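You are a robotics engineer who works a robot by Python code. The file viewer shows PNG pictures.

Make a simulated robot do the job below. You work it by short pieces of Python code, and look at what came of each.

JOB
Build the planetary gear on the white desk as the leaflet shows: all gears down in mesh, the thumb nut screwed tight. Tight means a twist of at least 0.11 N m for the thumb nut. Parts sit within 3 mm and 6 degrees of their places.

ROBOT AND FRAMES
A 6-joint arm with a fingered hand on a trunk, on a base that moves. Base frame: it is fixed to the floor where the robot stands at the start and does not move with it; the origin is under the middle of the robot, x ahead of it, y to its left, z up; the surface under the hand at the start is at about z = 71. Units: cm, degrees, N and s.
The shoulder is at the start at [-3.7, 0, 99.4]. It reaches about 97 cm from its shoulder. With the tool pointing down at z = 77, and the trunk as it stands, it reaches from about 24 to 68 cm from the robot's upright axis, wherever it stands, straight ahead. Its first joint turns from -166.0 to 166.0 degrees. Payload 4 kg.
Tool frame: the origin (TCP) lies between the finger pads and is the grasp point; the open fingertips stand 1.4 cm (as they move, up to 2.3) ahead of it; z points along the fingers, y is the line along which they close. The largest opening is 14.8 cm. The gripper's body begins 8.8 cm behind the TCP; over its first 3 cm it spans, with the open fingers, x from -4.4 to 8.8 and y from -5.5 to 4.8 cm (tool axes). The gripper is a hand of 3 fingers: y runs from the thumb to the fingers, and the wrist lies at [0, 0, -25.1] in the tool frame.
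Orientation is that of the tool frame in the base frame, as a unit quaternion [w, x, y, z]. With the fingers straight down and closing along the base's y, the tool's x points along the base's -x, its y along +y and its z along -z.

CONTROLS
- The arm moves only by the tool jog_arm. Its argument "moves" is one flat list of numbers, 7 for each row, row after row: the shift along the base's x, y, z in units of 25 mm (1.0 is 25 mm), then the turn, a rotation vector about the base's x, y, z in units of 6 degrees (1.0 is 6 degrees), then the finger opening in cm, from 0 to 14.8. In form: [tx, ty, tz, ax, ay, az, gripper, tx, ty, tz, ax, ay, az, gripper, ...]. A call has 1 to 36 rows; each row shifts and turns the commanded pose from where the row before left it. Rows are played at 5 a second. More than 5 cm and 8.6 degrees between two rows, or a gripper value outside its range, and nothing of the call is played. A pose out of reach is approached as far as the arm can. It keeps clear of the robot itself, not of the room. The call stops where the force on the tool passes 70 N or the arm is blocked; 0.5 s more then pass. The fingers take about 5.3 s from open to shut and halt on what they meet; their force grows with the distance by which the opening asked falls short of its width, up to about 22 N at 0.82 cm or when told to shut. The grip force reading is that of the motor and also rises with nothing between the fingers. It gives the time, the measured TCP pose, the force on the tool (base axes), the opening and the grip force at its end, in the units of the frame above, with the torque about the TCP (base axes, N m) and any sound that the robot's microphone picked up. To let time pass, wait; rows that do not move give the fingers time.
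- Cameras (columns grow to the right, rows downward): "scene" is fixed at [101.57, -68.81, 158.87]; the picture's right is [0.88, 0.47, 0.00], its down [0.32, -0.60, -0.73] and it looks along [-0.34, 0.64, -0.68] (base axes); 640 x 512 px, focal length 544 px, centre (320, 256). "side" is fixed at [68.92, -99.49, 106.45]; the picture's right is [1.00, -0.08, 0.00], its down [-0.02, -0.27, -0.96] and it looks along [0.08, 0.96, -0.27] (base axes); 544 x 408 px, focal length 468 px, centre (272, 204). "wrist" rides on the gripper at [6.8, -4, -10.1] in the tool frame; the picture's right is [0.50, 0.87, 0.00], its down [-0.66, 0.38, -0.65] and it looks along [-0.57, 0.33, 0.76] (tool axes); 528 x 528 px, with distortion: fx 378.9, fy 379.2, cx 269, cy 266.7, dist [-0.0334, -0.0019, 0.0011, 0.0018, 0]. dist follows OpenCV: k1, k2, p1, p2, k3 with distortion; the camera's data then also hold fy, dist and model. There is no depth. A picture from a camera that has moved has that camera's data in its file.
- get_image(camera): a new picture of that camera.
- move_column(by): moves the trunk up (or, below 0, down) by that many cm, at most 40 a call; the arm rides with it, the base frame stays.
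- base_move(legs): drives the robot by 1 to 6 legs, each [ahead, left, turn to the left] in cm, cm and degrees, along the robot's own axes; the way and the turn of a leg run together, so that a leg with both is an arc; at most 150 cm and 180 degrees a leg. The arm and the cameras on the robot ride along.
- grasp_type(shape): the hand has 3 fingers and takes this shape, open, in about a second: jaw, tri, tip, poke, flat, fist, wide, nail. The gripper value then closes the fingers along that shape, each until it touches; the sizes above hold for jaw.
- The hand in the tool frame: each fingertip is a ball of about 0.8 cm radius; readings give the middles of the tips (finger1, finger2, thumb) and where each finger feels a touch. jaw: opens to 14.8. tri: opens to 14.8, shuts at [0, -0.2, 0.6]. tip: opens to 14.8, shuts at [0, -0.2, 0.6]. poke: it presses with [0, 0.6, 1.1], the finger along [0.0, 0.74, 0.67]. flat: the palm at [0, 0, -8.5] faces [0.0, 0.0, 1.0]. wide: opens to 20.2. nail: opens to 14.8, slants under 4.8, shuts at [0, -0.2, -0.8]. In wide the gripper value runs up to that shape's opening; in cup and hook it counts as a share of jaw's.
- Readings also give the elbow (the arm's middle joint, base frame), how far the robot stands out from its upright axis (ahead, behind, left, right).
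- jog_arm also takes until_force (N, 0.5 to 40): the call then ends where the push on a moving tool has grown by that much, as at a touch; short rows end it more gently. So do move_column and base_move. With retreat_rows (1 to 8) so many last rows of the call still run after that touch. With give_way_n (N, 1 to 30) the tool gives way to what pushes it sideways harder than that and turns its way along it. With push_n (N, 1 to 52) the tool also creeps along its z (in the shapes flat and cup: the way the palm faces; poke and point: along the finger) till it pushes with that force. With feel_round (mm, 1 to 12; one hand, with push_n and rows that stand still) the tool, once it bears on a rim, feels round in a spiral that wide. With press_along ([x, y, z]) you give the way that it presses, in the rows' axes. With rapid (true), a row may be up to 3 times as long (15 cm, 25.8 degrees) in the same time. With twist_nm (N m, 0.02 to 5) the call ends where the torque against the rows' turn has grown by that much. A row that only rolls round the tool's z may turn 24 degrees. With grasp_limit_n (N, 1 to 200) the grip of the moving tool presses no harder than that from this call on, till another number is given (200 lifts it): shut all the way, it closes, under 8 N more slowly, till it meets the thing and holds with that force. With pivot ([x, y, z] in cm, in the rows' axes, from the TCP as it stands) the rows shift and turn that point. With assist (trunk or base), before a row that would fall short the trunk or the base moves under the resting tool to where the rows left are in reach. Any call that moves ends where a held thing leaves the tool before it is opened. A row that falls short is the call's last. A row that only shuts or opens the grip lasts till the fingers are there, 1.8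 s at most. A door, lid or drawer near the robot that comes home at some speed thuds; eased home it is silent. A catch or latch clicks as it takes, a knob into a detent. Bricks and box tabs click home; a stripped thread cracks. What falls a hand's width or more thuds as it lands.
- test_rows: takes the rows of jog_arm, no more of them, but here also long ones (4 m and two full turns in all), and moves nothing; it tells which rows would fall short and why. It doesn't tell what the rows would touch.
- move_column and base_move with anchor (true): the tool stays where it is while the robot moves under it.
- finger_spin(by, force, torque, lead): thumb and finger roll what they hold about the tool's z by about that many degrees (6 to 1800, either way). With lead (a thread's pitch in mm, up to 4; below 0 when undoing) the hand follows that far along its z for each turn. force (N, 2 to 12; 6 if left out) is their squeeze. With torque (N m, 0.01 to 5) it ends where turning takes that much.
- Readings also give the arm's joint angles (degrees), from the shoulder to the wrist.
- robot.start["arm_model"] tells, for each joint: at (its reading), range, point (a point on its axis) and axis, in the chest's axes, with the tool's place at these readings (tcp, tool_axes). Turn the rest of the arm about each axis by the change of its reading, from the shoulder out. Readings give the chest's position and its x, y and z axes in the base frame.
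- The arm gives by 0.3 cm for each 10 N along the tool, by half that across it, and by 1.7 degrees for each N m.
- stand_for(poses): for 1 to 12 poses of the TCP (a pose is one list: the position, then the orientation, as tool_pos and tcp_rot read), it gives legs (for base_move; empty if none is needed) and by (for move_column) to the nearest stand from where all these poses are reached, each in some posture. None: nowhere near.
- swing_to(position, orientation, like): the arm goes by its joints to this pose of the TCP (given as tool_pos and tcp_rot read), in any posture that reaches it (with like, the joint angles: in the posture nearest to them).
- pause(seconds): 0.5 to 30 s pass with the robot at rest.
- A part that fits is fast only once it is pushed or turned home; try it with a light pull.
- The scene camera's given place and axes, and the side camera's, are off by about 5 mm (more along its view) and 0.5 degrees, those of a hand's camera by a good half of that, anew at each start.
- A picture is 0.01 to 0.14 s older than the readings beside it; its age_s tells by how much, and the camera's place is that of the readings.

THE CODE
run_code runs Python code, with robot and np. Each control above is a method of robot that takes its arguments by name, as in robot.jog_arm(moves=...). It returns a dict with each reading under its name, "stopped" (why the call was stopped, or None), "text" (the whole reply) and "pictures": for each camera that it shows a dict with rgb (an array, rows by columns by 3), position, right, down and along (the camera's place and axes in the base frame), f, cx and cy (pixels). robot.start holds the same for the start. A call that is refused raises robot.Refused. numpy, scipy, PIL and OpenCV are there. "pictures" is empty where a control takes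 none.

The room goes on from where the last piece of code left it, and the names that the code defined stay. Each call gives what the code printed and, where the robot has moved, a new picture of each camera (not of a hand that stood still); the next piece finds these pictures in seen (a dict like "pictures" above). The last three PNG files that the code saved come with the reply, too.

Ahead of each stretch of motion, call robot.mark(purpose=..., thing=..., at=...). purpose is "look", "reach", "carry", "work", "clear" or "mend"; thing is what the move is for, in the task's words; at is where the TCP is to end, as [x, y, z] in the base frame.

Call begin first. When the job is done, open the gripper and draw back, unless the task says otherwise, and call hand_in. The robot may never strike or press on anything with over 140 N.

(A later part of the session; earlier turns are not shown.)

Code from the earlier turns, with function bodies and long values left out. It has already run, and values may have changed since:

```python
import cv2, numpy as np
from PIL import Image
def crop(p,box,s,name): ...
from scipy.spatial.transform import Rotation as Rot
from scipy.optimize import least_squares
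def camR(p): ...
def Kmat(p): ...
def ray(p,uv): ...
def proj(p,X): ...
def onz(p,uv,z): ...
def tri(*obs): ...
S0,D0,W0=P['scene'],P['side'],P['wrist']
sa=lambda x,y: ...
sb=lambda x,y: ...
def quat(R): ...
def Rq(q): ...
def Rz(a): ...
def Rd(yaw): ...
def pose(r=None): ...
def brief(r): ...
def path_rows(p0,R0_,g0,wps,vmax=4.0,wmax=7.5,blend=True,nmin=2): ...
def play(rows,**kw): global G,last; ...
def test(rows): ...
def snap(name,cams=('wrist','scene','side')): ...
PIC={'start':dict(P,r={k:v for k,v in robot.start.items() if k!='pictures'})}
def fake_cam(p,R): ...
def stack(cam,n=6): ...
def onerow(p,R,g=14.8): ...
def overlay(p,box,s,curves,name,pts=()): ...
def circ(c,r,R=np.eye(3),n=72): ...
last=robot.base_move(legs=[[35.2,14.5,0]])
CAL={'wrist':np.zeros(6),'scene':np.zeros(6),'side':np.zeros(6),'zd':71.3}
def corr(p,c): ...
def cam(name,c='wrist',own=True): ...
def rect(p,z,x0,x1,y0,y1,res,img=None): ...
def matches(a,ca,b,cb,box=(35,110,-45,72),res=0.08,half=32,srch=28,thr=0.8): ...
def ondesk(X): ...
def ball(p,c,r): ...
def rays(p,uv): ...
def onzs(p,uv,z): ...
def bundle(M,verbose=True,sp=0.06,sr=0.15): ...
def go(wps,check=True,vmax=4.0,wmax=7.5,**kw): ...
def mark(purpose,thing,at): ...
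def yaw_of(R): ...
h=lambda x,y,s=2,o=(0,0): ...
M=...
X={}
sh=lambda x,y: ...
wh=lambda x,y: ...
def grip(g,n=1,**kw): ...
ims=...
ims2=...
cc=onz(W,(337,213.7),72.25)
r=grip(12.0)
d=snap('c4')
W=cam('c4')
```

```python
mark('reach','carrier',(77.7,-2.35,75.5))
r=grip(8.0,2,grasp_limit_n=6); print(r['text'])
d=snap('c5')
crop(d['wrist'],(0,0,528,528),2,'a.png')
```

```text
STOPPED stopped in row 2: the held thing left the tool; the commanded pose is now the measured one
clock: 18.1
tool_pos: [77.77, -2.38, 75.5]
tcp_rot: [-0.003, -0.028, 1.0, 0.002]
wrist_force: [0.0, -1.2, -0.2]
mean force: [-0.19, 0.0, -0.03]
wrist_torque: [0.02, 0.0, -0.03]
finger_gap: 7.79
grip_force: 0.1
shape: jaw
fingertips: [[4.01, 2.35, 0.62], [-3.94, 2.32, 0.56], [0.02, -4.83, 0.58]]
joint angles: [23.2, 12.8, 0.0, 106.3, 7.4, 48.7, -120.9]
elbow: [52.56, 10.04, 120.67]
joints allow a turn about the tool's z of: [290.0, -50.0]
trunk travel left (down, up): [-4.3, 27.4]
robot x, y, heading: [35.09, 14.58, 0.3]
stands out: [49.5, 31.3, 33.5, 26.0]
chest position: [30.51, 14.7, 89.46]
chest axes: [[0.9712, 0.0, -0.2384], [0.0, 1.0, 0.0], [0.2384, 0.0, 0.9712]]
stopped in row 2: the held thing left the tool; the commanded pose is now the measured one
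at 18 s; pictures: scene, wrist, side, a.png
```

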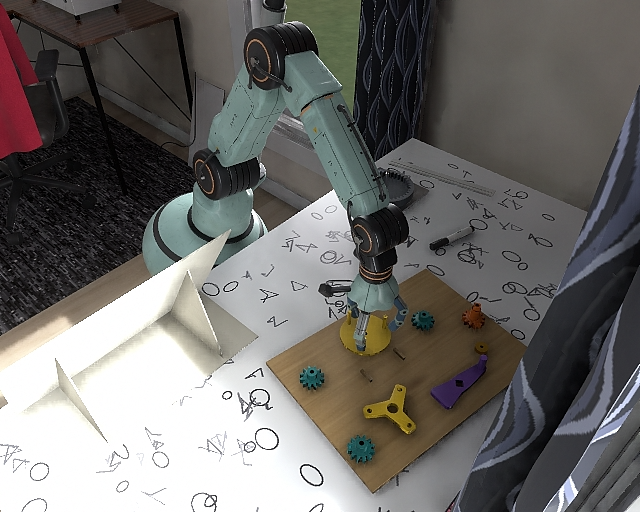

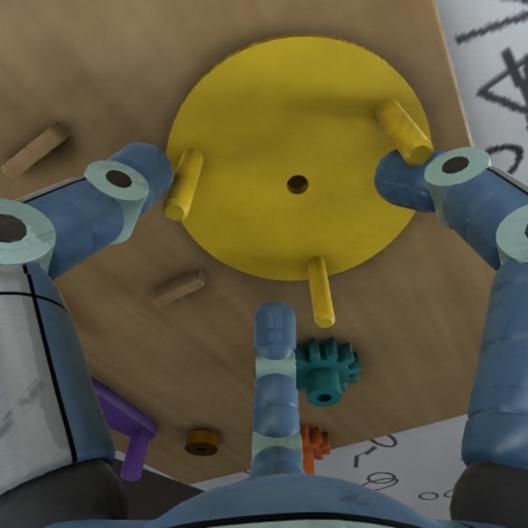

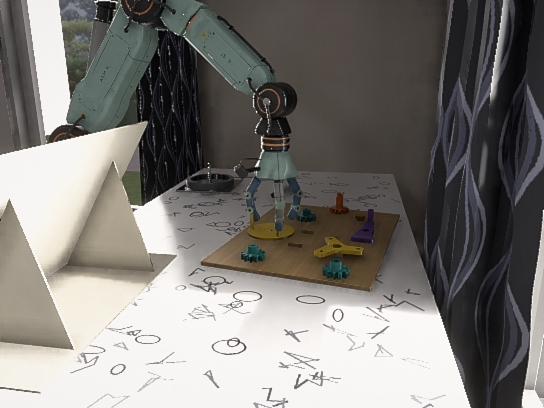

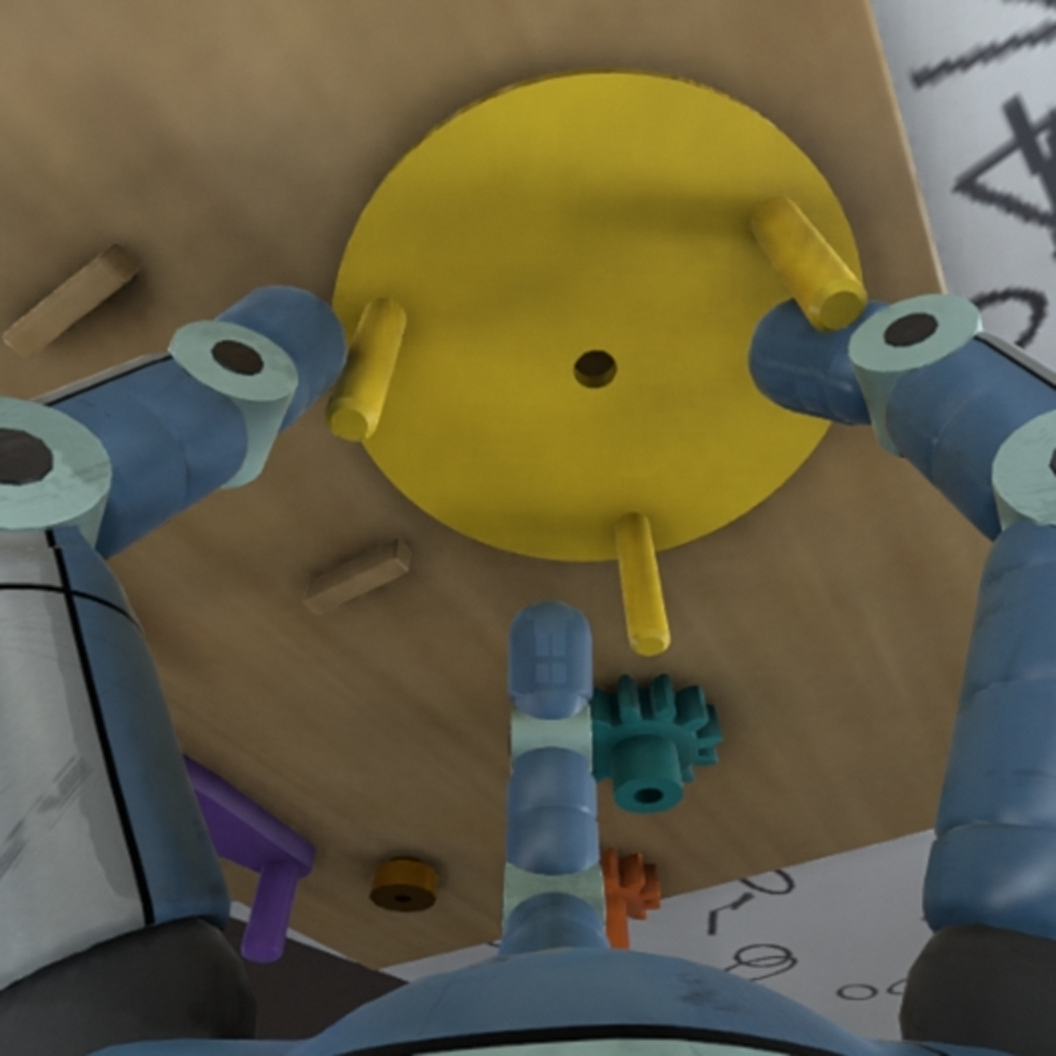

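```python
W=cam('c5'); cc=onz(W,h(595,369),72.25)
pb=[onz(W,h(*u),75.9) for u in((650,643),(350,424),(840,308))]
angs=[np.degrees(np.arctan2(*(q-cc)[1::-1])) for q in pb]; print(cc,pb,angs)
aB=np.mean([angs[0],angs[1]+120,angs[2]-120]); print(aB)
e=lambda a:np.array([np.cos(np.radians(a)),np.sin(np.radians(a)),0])
PB=cc+4.18*e(aB); print(PB)
p,R=pose(); G=7.9
mark('mend','carrier',(PB[0],PB[1],75.4))
go([(p+[0,0,3.5],R,7.9),([PB[0],PB[1],79.3],Rd(aB-30),3.2)],vmax=1.5)
print(last['text'])
d=snap('c6')
crop(d['wrist'],(0,0,528,528),2,'a.png');crop(d['side'],(220,140,340,260),7,'b.png')
```

```text
[76.74 -1.72 72.25] [array([79.46,  1.32, 75.9 ]), array([78.04, -5.65, 75.9 ]), array([72.67, -0.86, 75.9 ])] [np.float64(48.22069573094831), np.float64(-71.61414335857788), np.float64(168.08789549779797)]
48.23148262338947
[79.52  1.39 72.25]
7 rows; pos [79.59  1.4  79.25] err [ 0.07  0.01 -0.05] rot err [ 0.02 -0.11  0.18] F [-1.1, -0.6, 0.3] gap 3.81 grip 5.5
clock: 20.0
tool_pos: [79.59, 1.4, 79.25]
tcp_rot: [0.001, -0.16, 0.987, 0.0]
wrist_force: [-1.1, -0.6, 0.3]
wrist_torque: [-0.03, 0.0, 0.04]
finger_gap: 3.81
grip_force: 5.5
shape: jaw
fingertips: [[2.37, 1.36, 0.58], [-2.26, 1.3, 0.62], [0.02, -2.63, 0.58]]
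joint angles: [18.1, 9.6, 0.0, 103.4, 5.3, 53.8, -129.0]
elbow: [51.14, 11.68, 121.58]
joints allow a turn about the tool's z of: [300.0, -40.0]
trunk travel left (down, up): [-4.3, 27.4]
robot x, y, heading: [35.09, 14.58, 0.3]
stands out: [49.8, 31.3, 33.5, 26.0]
chest position: [30.51, 14.71, 89.46]
chest axes: [[0.9712, 0.0, -0.2384], [0.0, 1.0, -0.0001], [0.2384, 0.0001, 0.9712]]
at 20 s; pictures: scene, wrist, side, a.png, b.png
```

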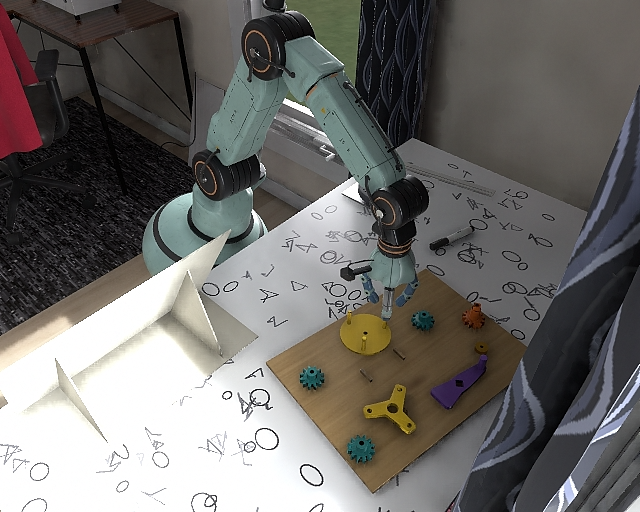

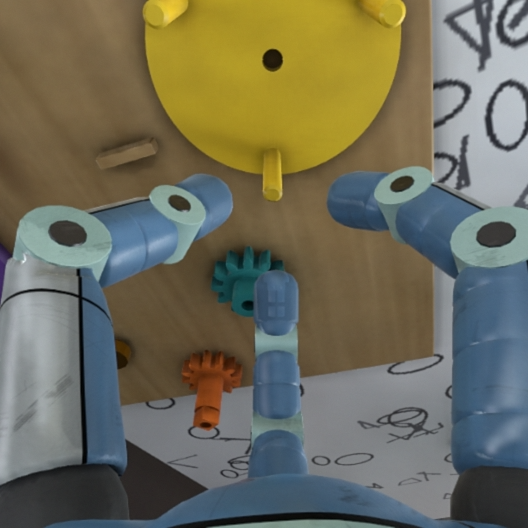

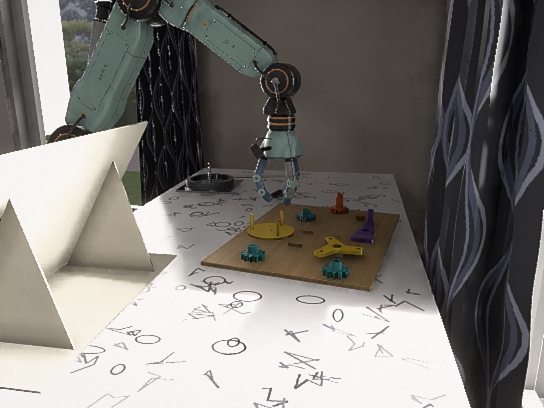

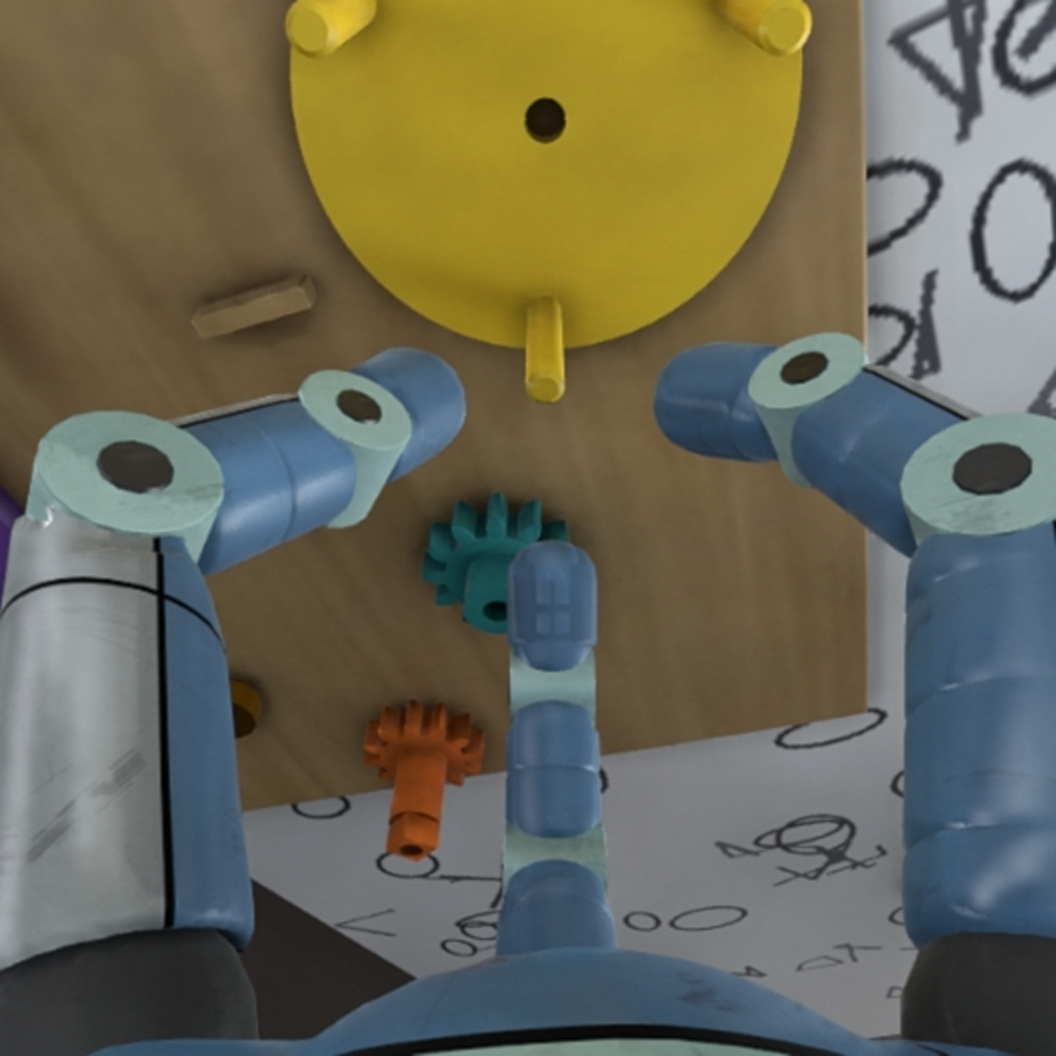

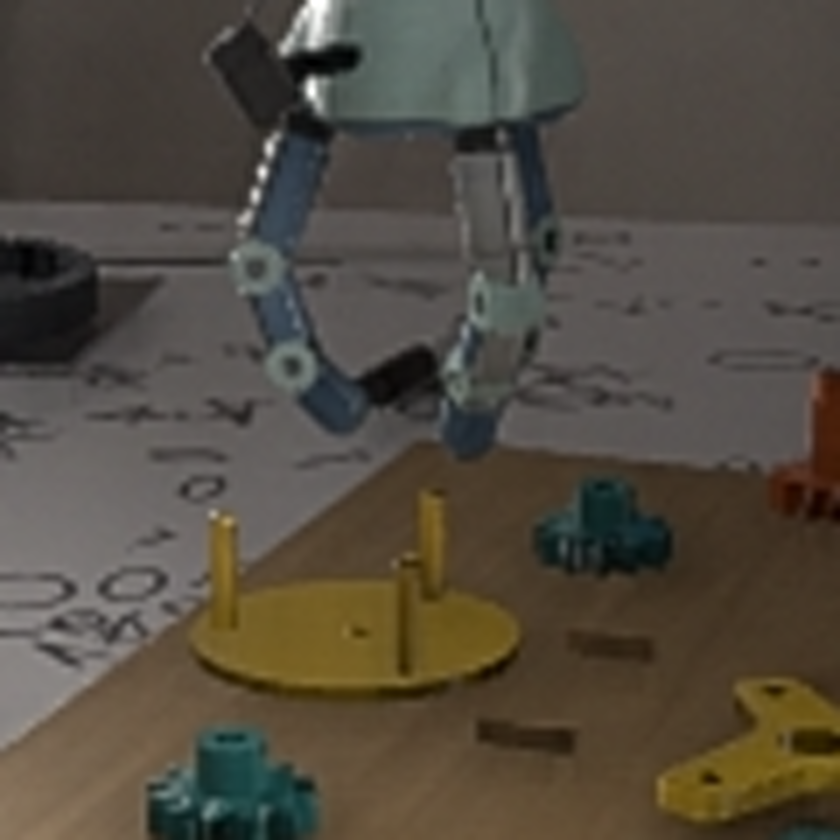

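```python
W=cam('c6'); print(onz(W,h(545,119.5),72.25),onz(W,h(545,387),75.9))
mark('reach','carrier',(PB[0],PB[1],75.5))
go([([PB[0]+.03,PB[1]-.03,75.5],Rd(aB-30),3.2)],vmax=1.5); 
snap('c7'); print(last['fingertips'])
r=grip(0,2,grasp_limit_n=15); print(r['text'])
d=snap('c8')
Image.fromarray(np.hstack([PIC['c7']['wrist']['rgb'],PIC['c8']['wrist']['rgb']])).resize((1584,792),Image.BICUBIC).save('a.png')
```

```text
[76.65 -1.65 72.25] [79.38  1.45 75.9 ]
5 rows; pos [79.52  1.42 75.43] err [-0.03  0.06 -0.07] rot err [ 0.13 -0.1  -0.04] F [0.6, -0.5, -0.1] gap 3.12 grip 0.1
[[2.1, 1.18, 0.64], [-2.05, 1.18, 0.61], [0.0, -2.36, 0.58]]
clock: 23.4
tool_pos: [79.52, 1.41, 75.44]
tcp_rot: [0.001, -0.158, 0.987, 0.001]
wrist_force: [0.0, 1.1, -0.7]
mean force: [0.06, 0.06, 0.15]
wrist_torque: [0.0, 0.02, 0.0]
finger_gap: 0.2
grip_force: 10.3
shape: jaw
fingertips: [[0.68, 0.37, 0.66], [-0.79, 0.6, 0.6], [0.02, -0.93, 0.56]]
touch: [[0.12, 0.22, 0.61], [-0.42, 0.18, 0.57], [-0.11, -0.45, 0.61]]
joint angles: [18.0, 12.6, 0.0, 106.0, 5.8, 48.3, -129.5]
elbow: [52.85, 11.3, 120.6]
joints allow a turn about the tool's z of: [300.0, -40.0]
trunk travel left (down, up): [-4.3, 27.4]
robot x, y, heading: [35.13, 14.87, -0.1]
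stands out: [49.8, 31.3, 33.5, 26.0]
chest position: [30.51, 14.7, 89.46]
chest axes: [[0.9712, 0.0, -0.2384], [0.0, 1.0, 0.0], [0.2384, 0.0, 0.9712]]
at 23 s; pictures: scene, wrist, side, a.png
```

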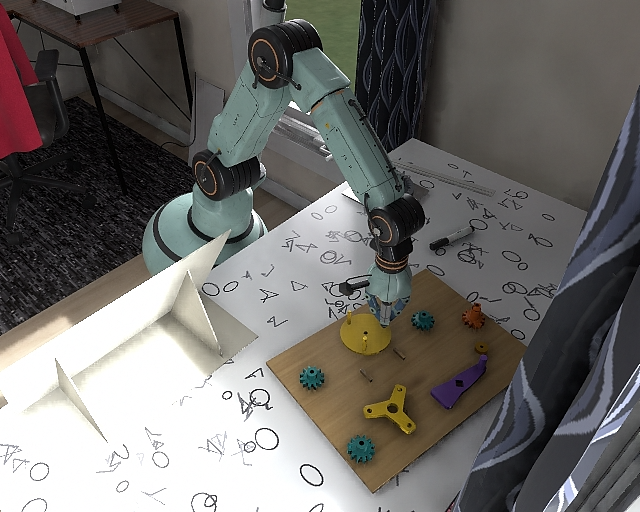

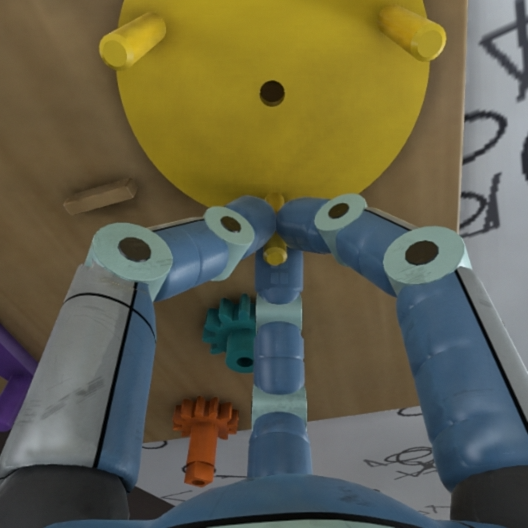

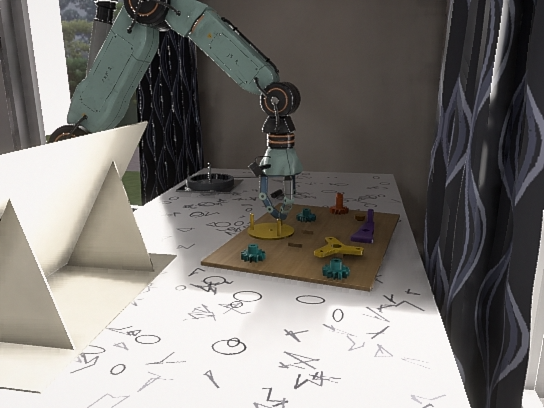

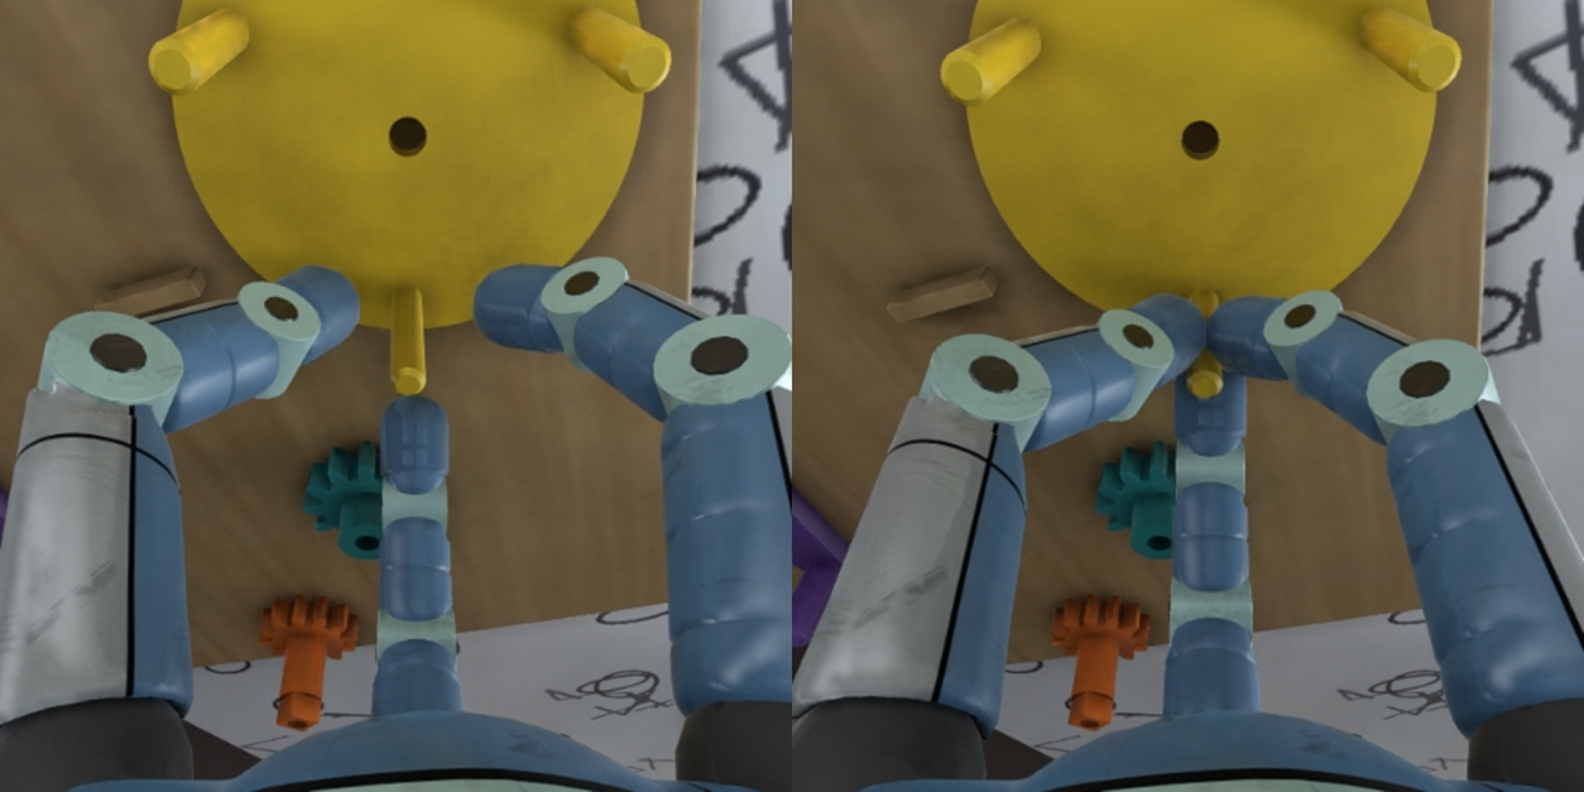

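```python
p,R=pose()
mark('carry','carrier',(65,48,84))
go([(p+[0,0,2.5],R,0)],vmax=0.8); print(last['text'])
d=snap('c9')
Image.fromarray(np.hstack([PIC['c8']['wrist']['rgb'],PIC['c9']['wrist']['rgb']])).resize((1584,792),Image.BICUBIC).save('a.png')
crop(d['side'],(220,140,340,260),7,'b.png')
```

```text
5 rows; pos [79.52  1.22 78.01] err [ 0.   -0.19  0.07] rot err [ 0.02 -0.11 -0.  ] F [-0.4, -0.5, -0.1] gap 0.19 grip 10.4
clock: 24.9
tool_pos: [79.52, 1.22, 78.01]
tcp_rot: [0.002, -0.158, 0.987, 0.001]
wrist_force: [-0.4, -0.5, -0.1]
wrist_torque: [0.0, -0.02, -0.04]
finger_gap: 0.19
grip_force: 10.4
shape: jaw
fingertips: [[0.68, 0.37, 0.66], [-0.71, 0.47, 0.56], [0.02, -0.93, 0.58]]
touch: [[0.32, 0.13, 0.62], [-0.44, 0.1, 0.65], [-0.07, -0.45, 0.56]]
joint angles: [18.2, 10.6, 0.0, 104.2, 5.5, 52.0, -129.3]
elbow: [51.55, 11.65, 121.18]
joints allow a turn about the tool's z of: [300.0, -40.0]
trunk travel left (down, up): [-4.3, 27.4]
robot x, y, heading: [35.13, 14.87, -0.1]
stands out: [49.9, 31.3, 33.5, 26.0]
chest position: [30.51, 14.7, 89.46]
chest axes: [[0.9712, 0.0, -0.2384], [0.0, 1.0, 0.0], [0.2384, 0.0, 0.9712]]
at 25 s; pictures: scene, wrist, side, a.png, b.png
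```

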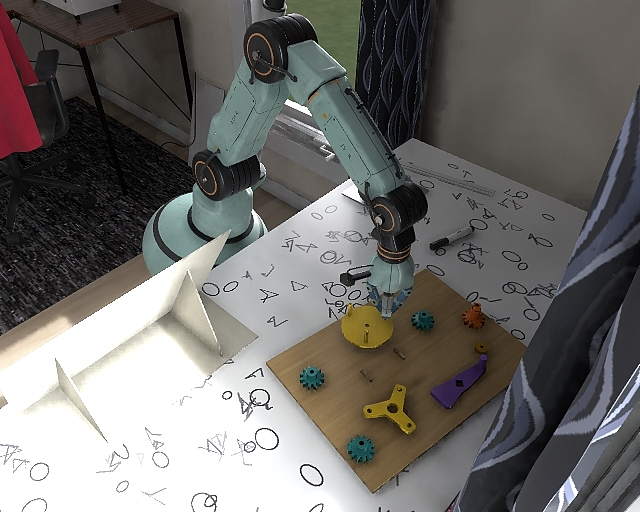

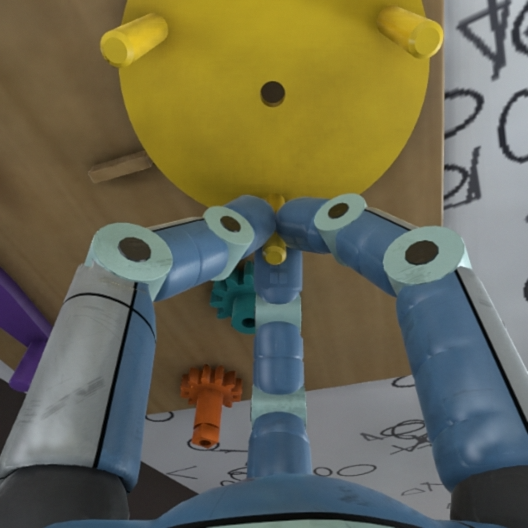

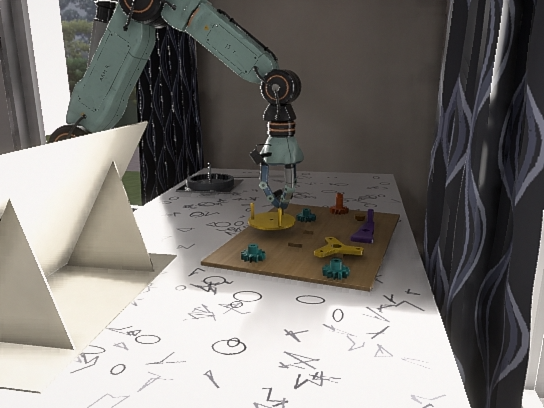

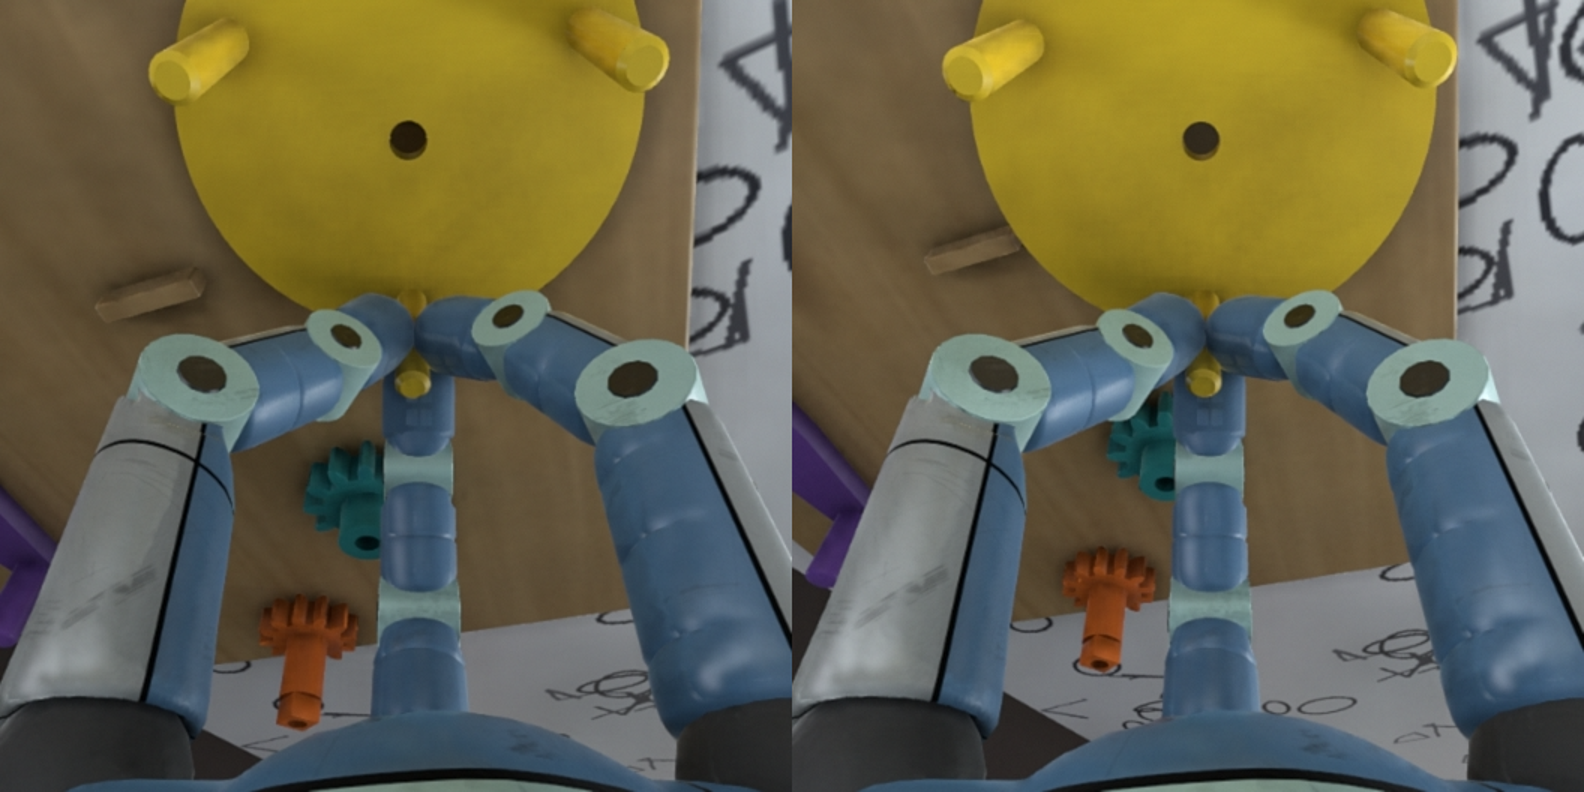

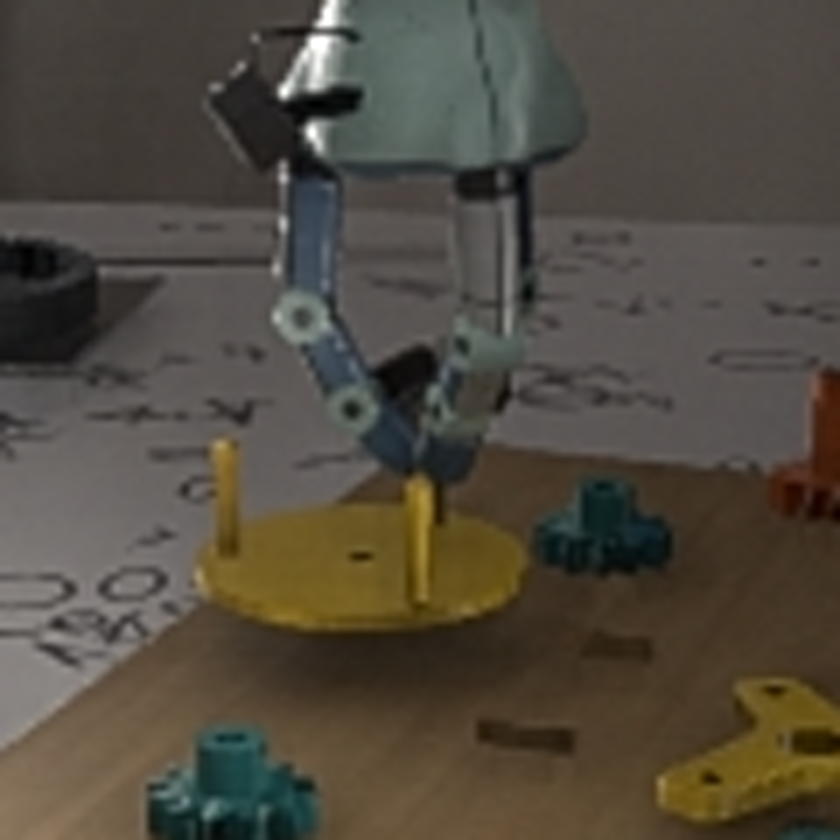

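```python
def toolpose(name):
    """tool pose that belongs to a (corrected) wrist picture"""
    w=cam(name); c=corr(dict(W0,position=TC_T,right=RC_T[0],down=RC_T[1],along=RC_T[2]),CAL['wrist'])
    R=camR(w).T@camR(c); return w['position']-R@c['position'],R
Ts=[];Rs_=[]
for n,d in PIC.items():
    p,R=pose(d['r']); Ts.append(R.T@(d['wrist']['position']-p)); Rs_.append(camR(d['wrist'])@R)
print(np.array(Ts))
TC_T=np.median(Ts,0); u,_,vt=np.linalg.svd(np.median(Rs_,0)); RC_T=u@vt; print(TC_T)
def toolcam(): return corr(dict(W0,position=TC_T,right=RC_T[0],down=RC_T[1],along=RC_T[2]),CAL['wrist'])
hole_t=onz(toolcam(),(272.6,93.5),3.25); print(hole_t, onz(toolcam(),(275.3,256),-0.4))
HC=np.array([61.43,46.17,0])
Rt=Rd(15.7); pt=HC-Rt@hole_t; pt[2]=83.2; print(pt)
p,R=pose()
mark('carry','carrier',(pt[0],pt[1],75.7))
go([(p+[-1,3,5.5],R,0),(pt+[0.6,-2,1.3],Rt,0),(pt,Rt,0)],vmax=3.5); print(last['text'])
d=snap('h1')
crop(d['wrist'],(0,0,528,528),2,'a.png');crop(d['side'],(170,110,260,200),9,'b.png')
```

```text
[[  6.77  -3.91 -10.03]
 [  6.73  -3.87 -10.21]
 [  6.89  -3.8  -10.14]
 [  6.91  -3.98 -10.2 ]
 [  6.88  -4.1  -10.18]
 [  6.76  -4.02 -10.15]
 [  6.67  -4.1  -10.01]
 [  6.65  -4.1  -10.03]
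 [  6.7   -3.98 -10.04]
 [  6.72  -3.98 -10.04]
 [  6.82  -3.91 -10.07]
 [  7.03  -3.95 -10.17]
 [  7.04  -3.95 -10.17]
 [  6.81  -3.88 -10.17]]
[  6.79  -3.96 -10.15]
[ 3.5  -1.88  3.25] [-0.03  0.27 -0.4 ]
[64.29 48.93 83.2 ]
17 rows; pos [64.31 48.93 83.35] err [ 0.02 -0.    0.15] rot err [-0.27  0.31 -0.3 ] F [1.1, 0.2, -0.7] gap 0.3 grip 11.1
clock: 28.8
tool_pos: [64.31, 48.93, 83.35]
tcp_rot: [-0.003, -0.134, 0.991, -0.002]
wrist_force: [1.1, 0.2, -0.7]
wrist_torque: [0.03, -0.03, 0.0]
finger_gap: 0.3
grip_force: 11.1
shape: jaw
fingertips: [[0.88, 0.34, 0.47], [-0.71, 0.47, 0.56], [0.02, -0.93, 0.58]]
touch: [[0.34, 0.11, 0.52], [-0.4, 0.15, 0.52], [-0.11, -0.38, 0.59]]
joint angles: [-53.4, 8.7, 0.0, 104.1, -12.7, 60.0, -46.4]
elbow: [47.75, 22.23, 122.71]
joints allow a turn about the tool's z of: [220.0, -120.0]
trunk travel left (down, up): [-4.3, 27.4]
robot x, y, heading: [35.13, 14.87, -0.1]
stands out: [34.6, 31.3, 40.0, 26.0]
chest position: [30.51, 14.7, 89.46]
chest axes: [[0.9712, 0.0, -0.2384], [0.0, 1.0, 0.0], [0.2384, 0.0, 0.9712]]
at 29 s; pictures: scene, wrist, side, a.png, b.png
```

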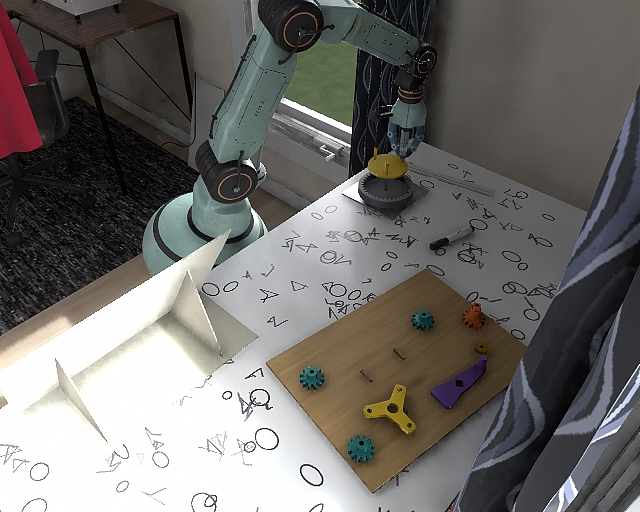

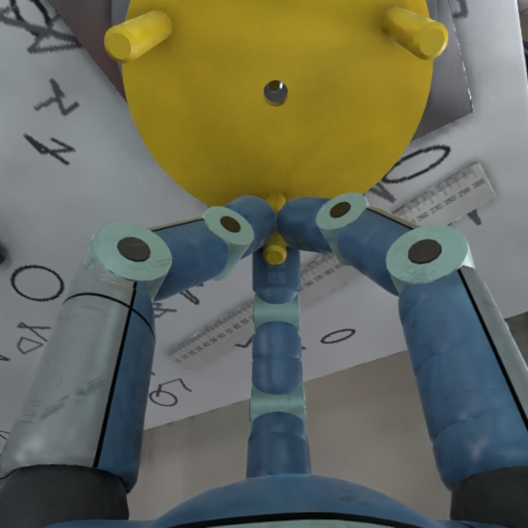

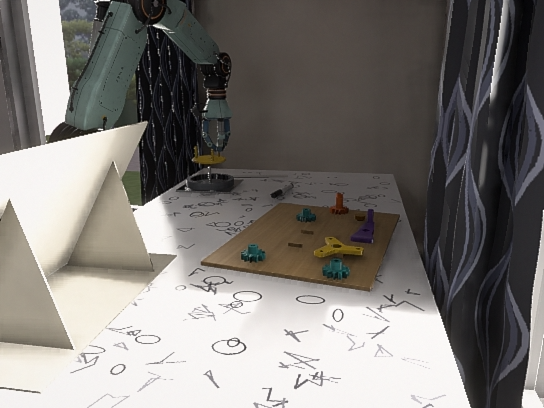

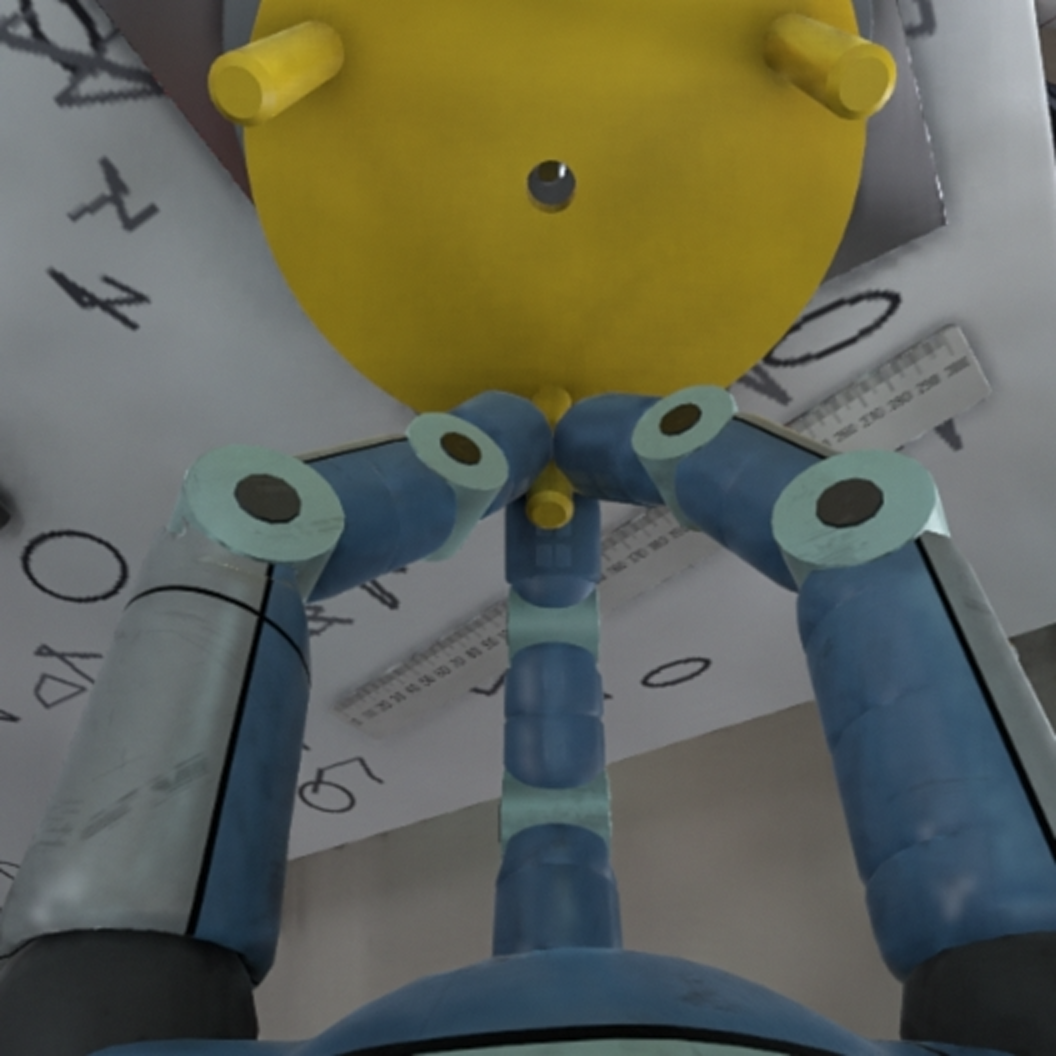

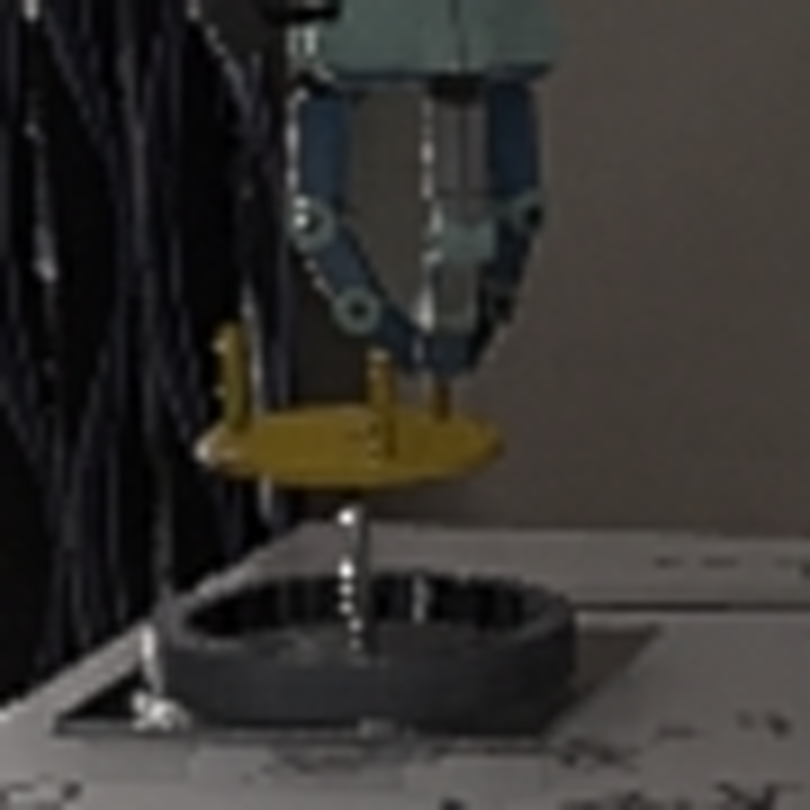

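```python
from scipy.ndimage import map_coordinates
for n in('c6','c9','h1'):
    M+=matches(n,'wrist','leaf','scene',srch=10)+matches(n,'wrist','v3','wrist',srch=10)+matches(n,'wrist','v1','wrist',srch=10)
bundle(M)
W=cam('h1')
def carrier_pose(W,obs,x0):
    loc=np.array([[0,0,0],*(4.2*e(a)+[0,0,3.62] for a in(0,-120,120))])
    def f(x):
        R=Rot.from_rotvec(np.radians([x[3],x[4],0])).as_matrix()@Rz(x[5])
        return (proj(W,x[:3]+loc@R.T)-obs).ravel()
    s=least_squares(f,x0); return s.x,s.fun
print(carrier_pose(W,np.array([h(551.5,185.5),h(550,512),h(236,92),h(862,86)]),[61.4,46.2,80,0,0,45]))
print(carrier_pose(cam('c7'),np.array([h(407.5,136,1.5),h(407.5,382,1.5),h(172,69,1.5),h(645,67,1.5)]),[76.7,-1.7,72.2,0,0,45]))
overlay(W,(255,70,297,112),22,[circ([*HC[:2],78.55],0.3),circ([*HC[:2],78.55],0.2)],'a.png');
overlay(W,(60,0,500,200),3,[circ([*HC[:2],73.85],7.3)],'b.png');
```

```text
start wrist leaf scene 65 med px 0.05
v1 wrist leaf scene 79 med px 0.06
v2 wrist leaf scene 69 med px 0.05
v3 wrist leaf scene 49 med px 0.06
start wrist v1 wrist 68 med px 0.05
v2 wrist v1 wrist 77 med px 0.07
v3 wrist v1 wrist 36 med px 0.07
v3 wrist v2 wrist 31 med px 0.07
leaf scene leaf side 40 med px 0.08
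c1 wrist leaf scene 7 med px 0.1
c1 wrist v3 wrist 8 med px 0.18
c1 wrist v1 wrist 8 med px 0.1
c6 wrist leaf scene 10 med px 0.06
c6 wrist v3 wrist 12 med px 0.13
c6 wrist v1 wrist 3 med px 0.13
c9 wrist leaf scene 6 med px 0.08
c9 wrist v3 wrist 6 med px 0.14
c9 wrist v1 wrist 1 med px 0.18
h1 wrist leaf scene 4 med px 0.55
h1 wrist v3 wrist 6 med px 0.46
h1 wrist v1 wrist 5 med px 0.44
{'wrist': array([ 0.06, -0.18,  0.08, -0.03, -0.03, -0.15]), 'scene': array([-0.47, -0.32, -0.37, -0.29, -0.16,  0.23]), 'side': array([ 0.18, -0.06, -0.24,  0.06,  0.44, -0.01]), 'zd': np.float64(70.82356038336962)}
sd [0.07 0.08 0.08 0.17 0.19 0.2  0.05 0.09 0.05 0.24 0.21 0.28 0.05 0.09 0.1  0.23 0.23 0.3  0.21]
c1 [ 0.02 -0.04  0.05 -0.01 -0.03 -0.  ]
c6 [ 0.08  0.05 -0.07 -0.01  0.02 -0.03]
c9 [ 0.    0.06 -0.04 -0.02  0.02  0.  ]
h1 [ 0.01  0.07 -0.   -0.01 -0.01 -0.01]
start [ 0.06 -0.01  0.02  0.    0.05 -0.01]
v1 [-0.16 -0.15  0.01 -0.06  0.    0.01]
v2 [ 0.02  0.03  0.06  0.07 -0.05  0.01]
v3 [-0.02 -0.06  0.    0.04  0.    0.02]
(array([61.19, 46.15, 80.07,  1.38,  1.27, 46.47]), array([-0.11, -0.05, -0.94,  0.02,  0.39,  0.46,  0.36, -0.43]))
(array([76.48, -1.73, 72.21, -0.19,  0.63, 48.61]), array([-0.01, -0.17, -0.24,  0.19,  0.16,  0.11,  0.02, -0.12]))
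at 29 s; pictures: a.png, b.png
```

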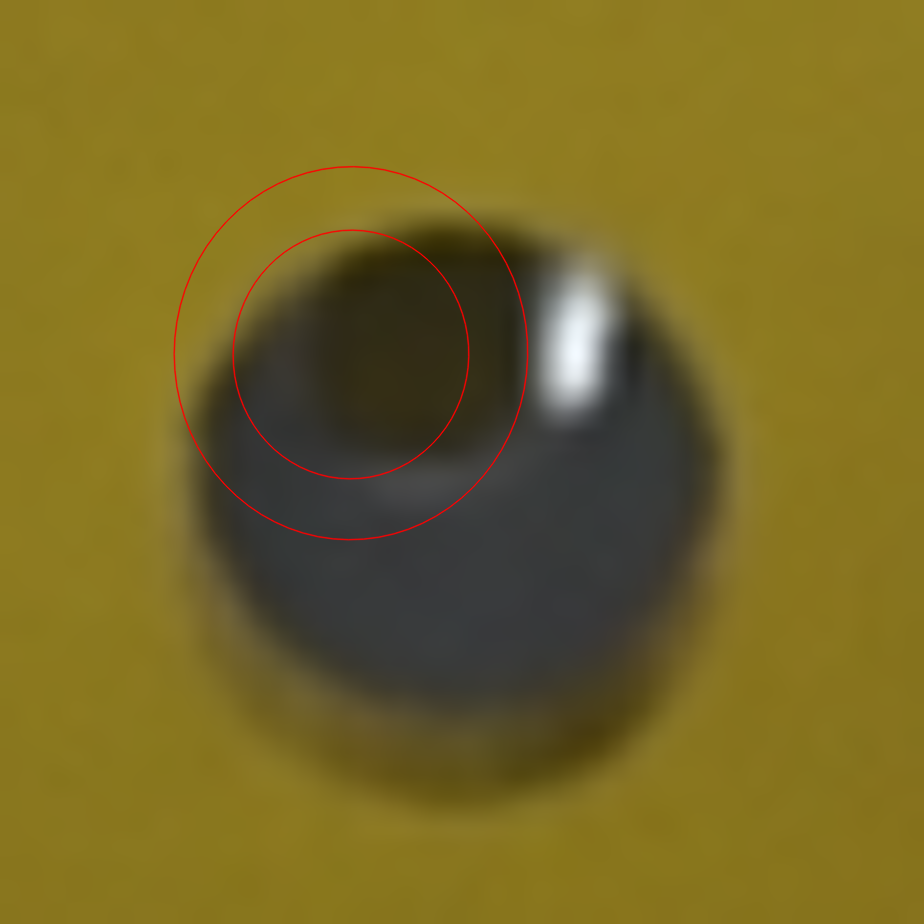

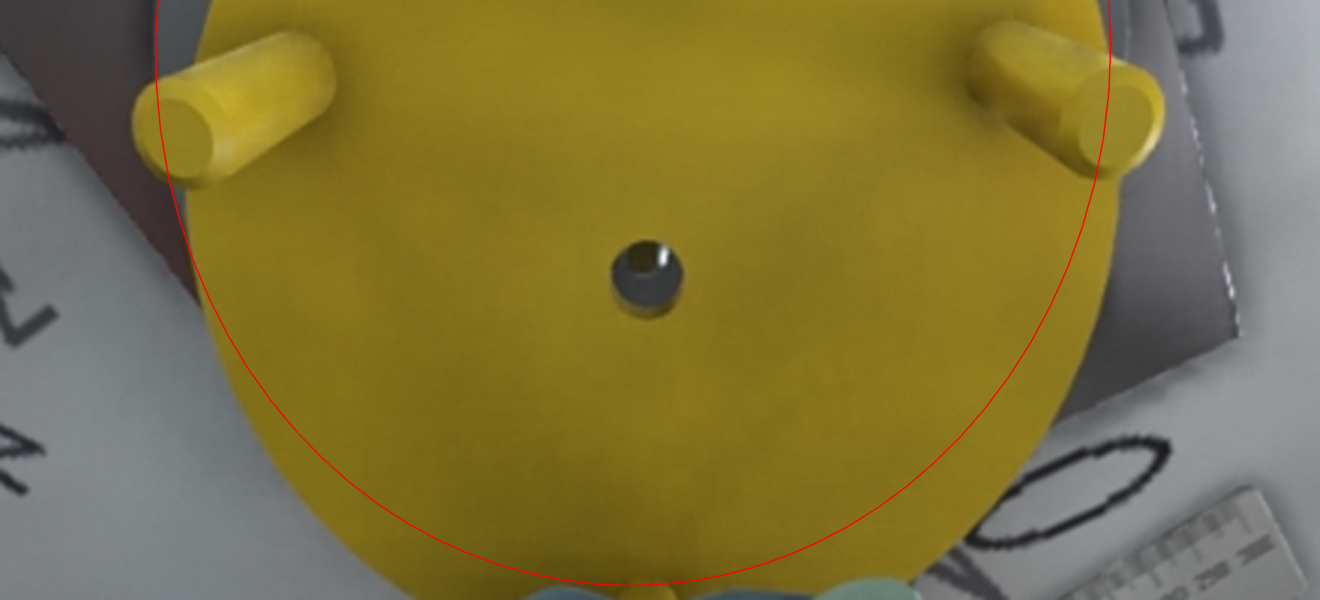

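```python
tip=onz(W,(273.5,85.2),78.55); hol=onz(W,(275.4,92.7),80.07); print(tip,hol,tip-hol)
def rel(steps,g=None,**kw):
    """steps: list of (dx,dy,dz,dyaw,n) or (dx,dy,dz,(rx,ry,rz),n) relative to the commanded pose"""
    rows=[]
    for dx,dy,dz,r,n in steps:
        r=np.array([0,0,r] if np.isscalar(r) else r,float)
        rows+=[[dx/n/2.5,dy/n/2.5,dz/n/2.5,*(r/n/6),G if g is None else g]]*n
    r=play(rows,**kw); p,R=pose()
    print('pos',p,'yaw',round(yaw_of(R),1),'F',r.get('mean force',r['wrist_force']),'gap',r['finger_gap'],'grip',r['grip_force'],'t',r['clock'])
    return r
dd=tip-hol
rel([(dd[0],dd[1],-0.6,0,2),(0,0,-1.5,0,3)],until_force=4)
d=snap('h2')
crop(d['wrist'],(0,0,528,528),2,'a.png');crop(d['wrist'],(255,70,297,112),22,'b.png')
```

```text
[61.34 46.24 78.55] [61.19 46.16 80.07] [ 0.14  0.08 -1.52]
pos [64.4  49.15 81.22] yaw 15.4 F [0.1, -0.8, -1.5] gap 0.24 grip 10.7 t 30.3
at 30 s; pictures: scene, wrist, side, a.png, b.png
```

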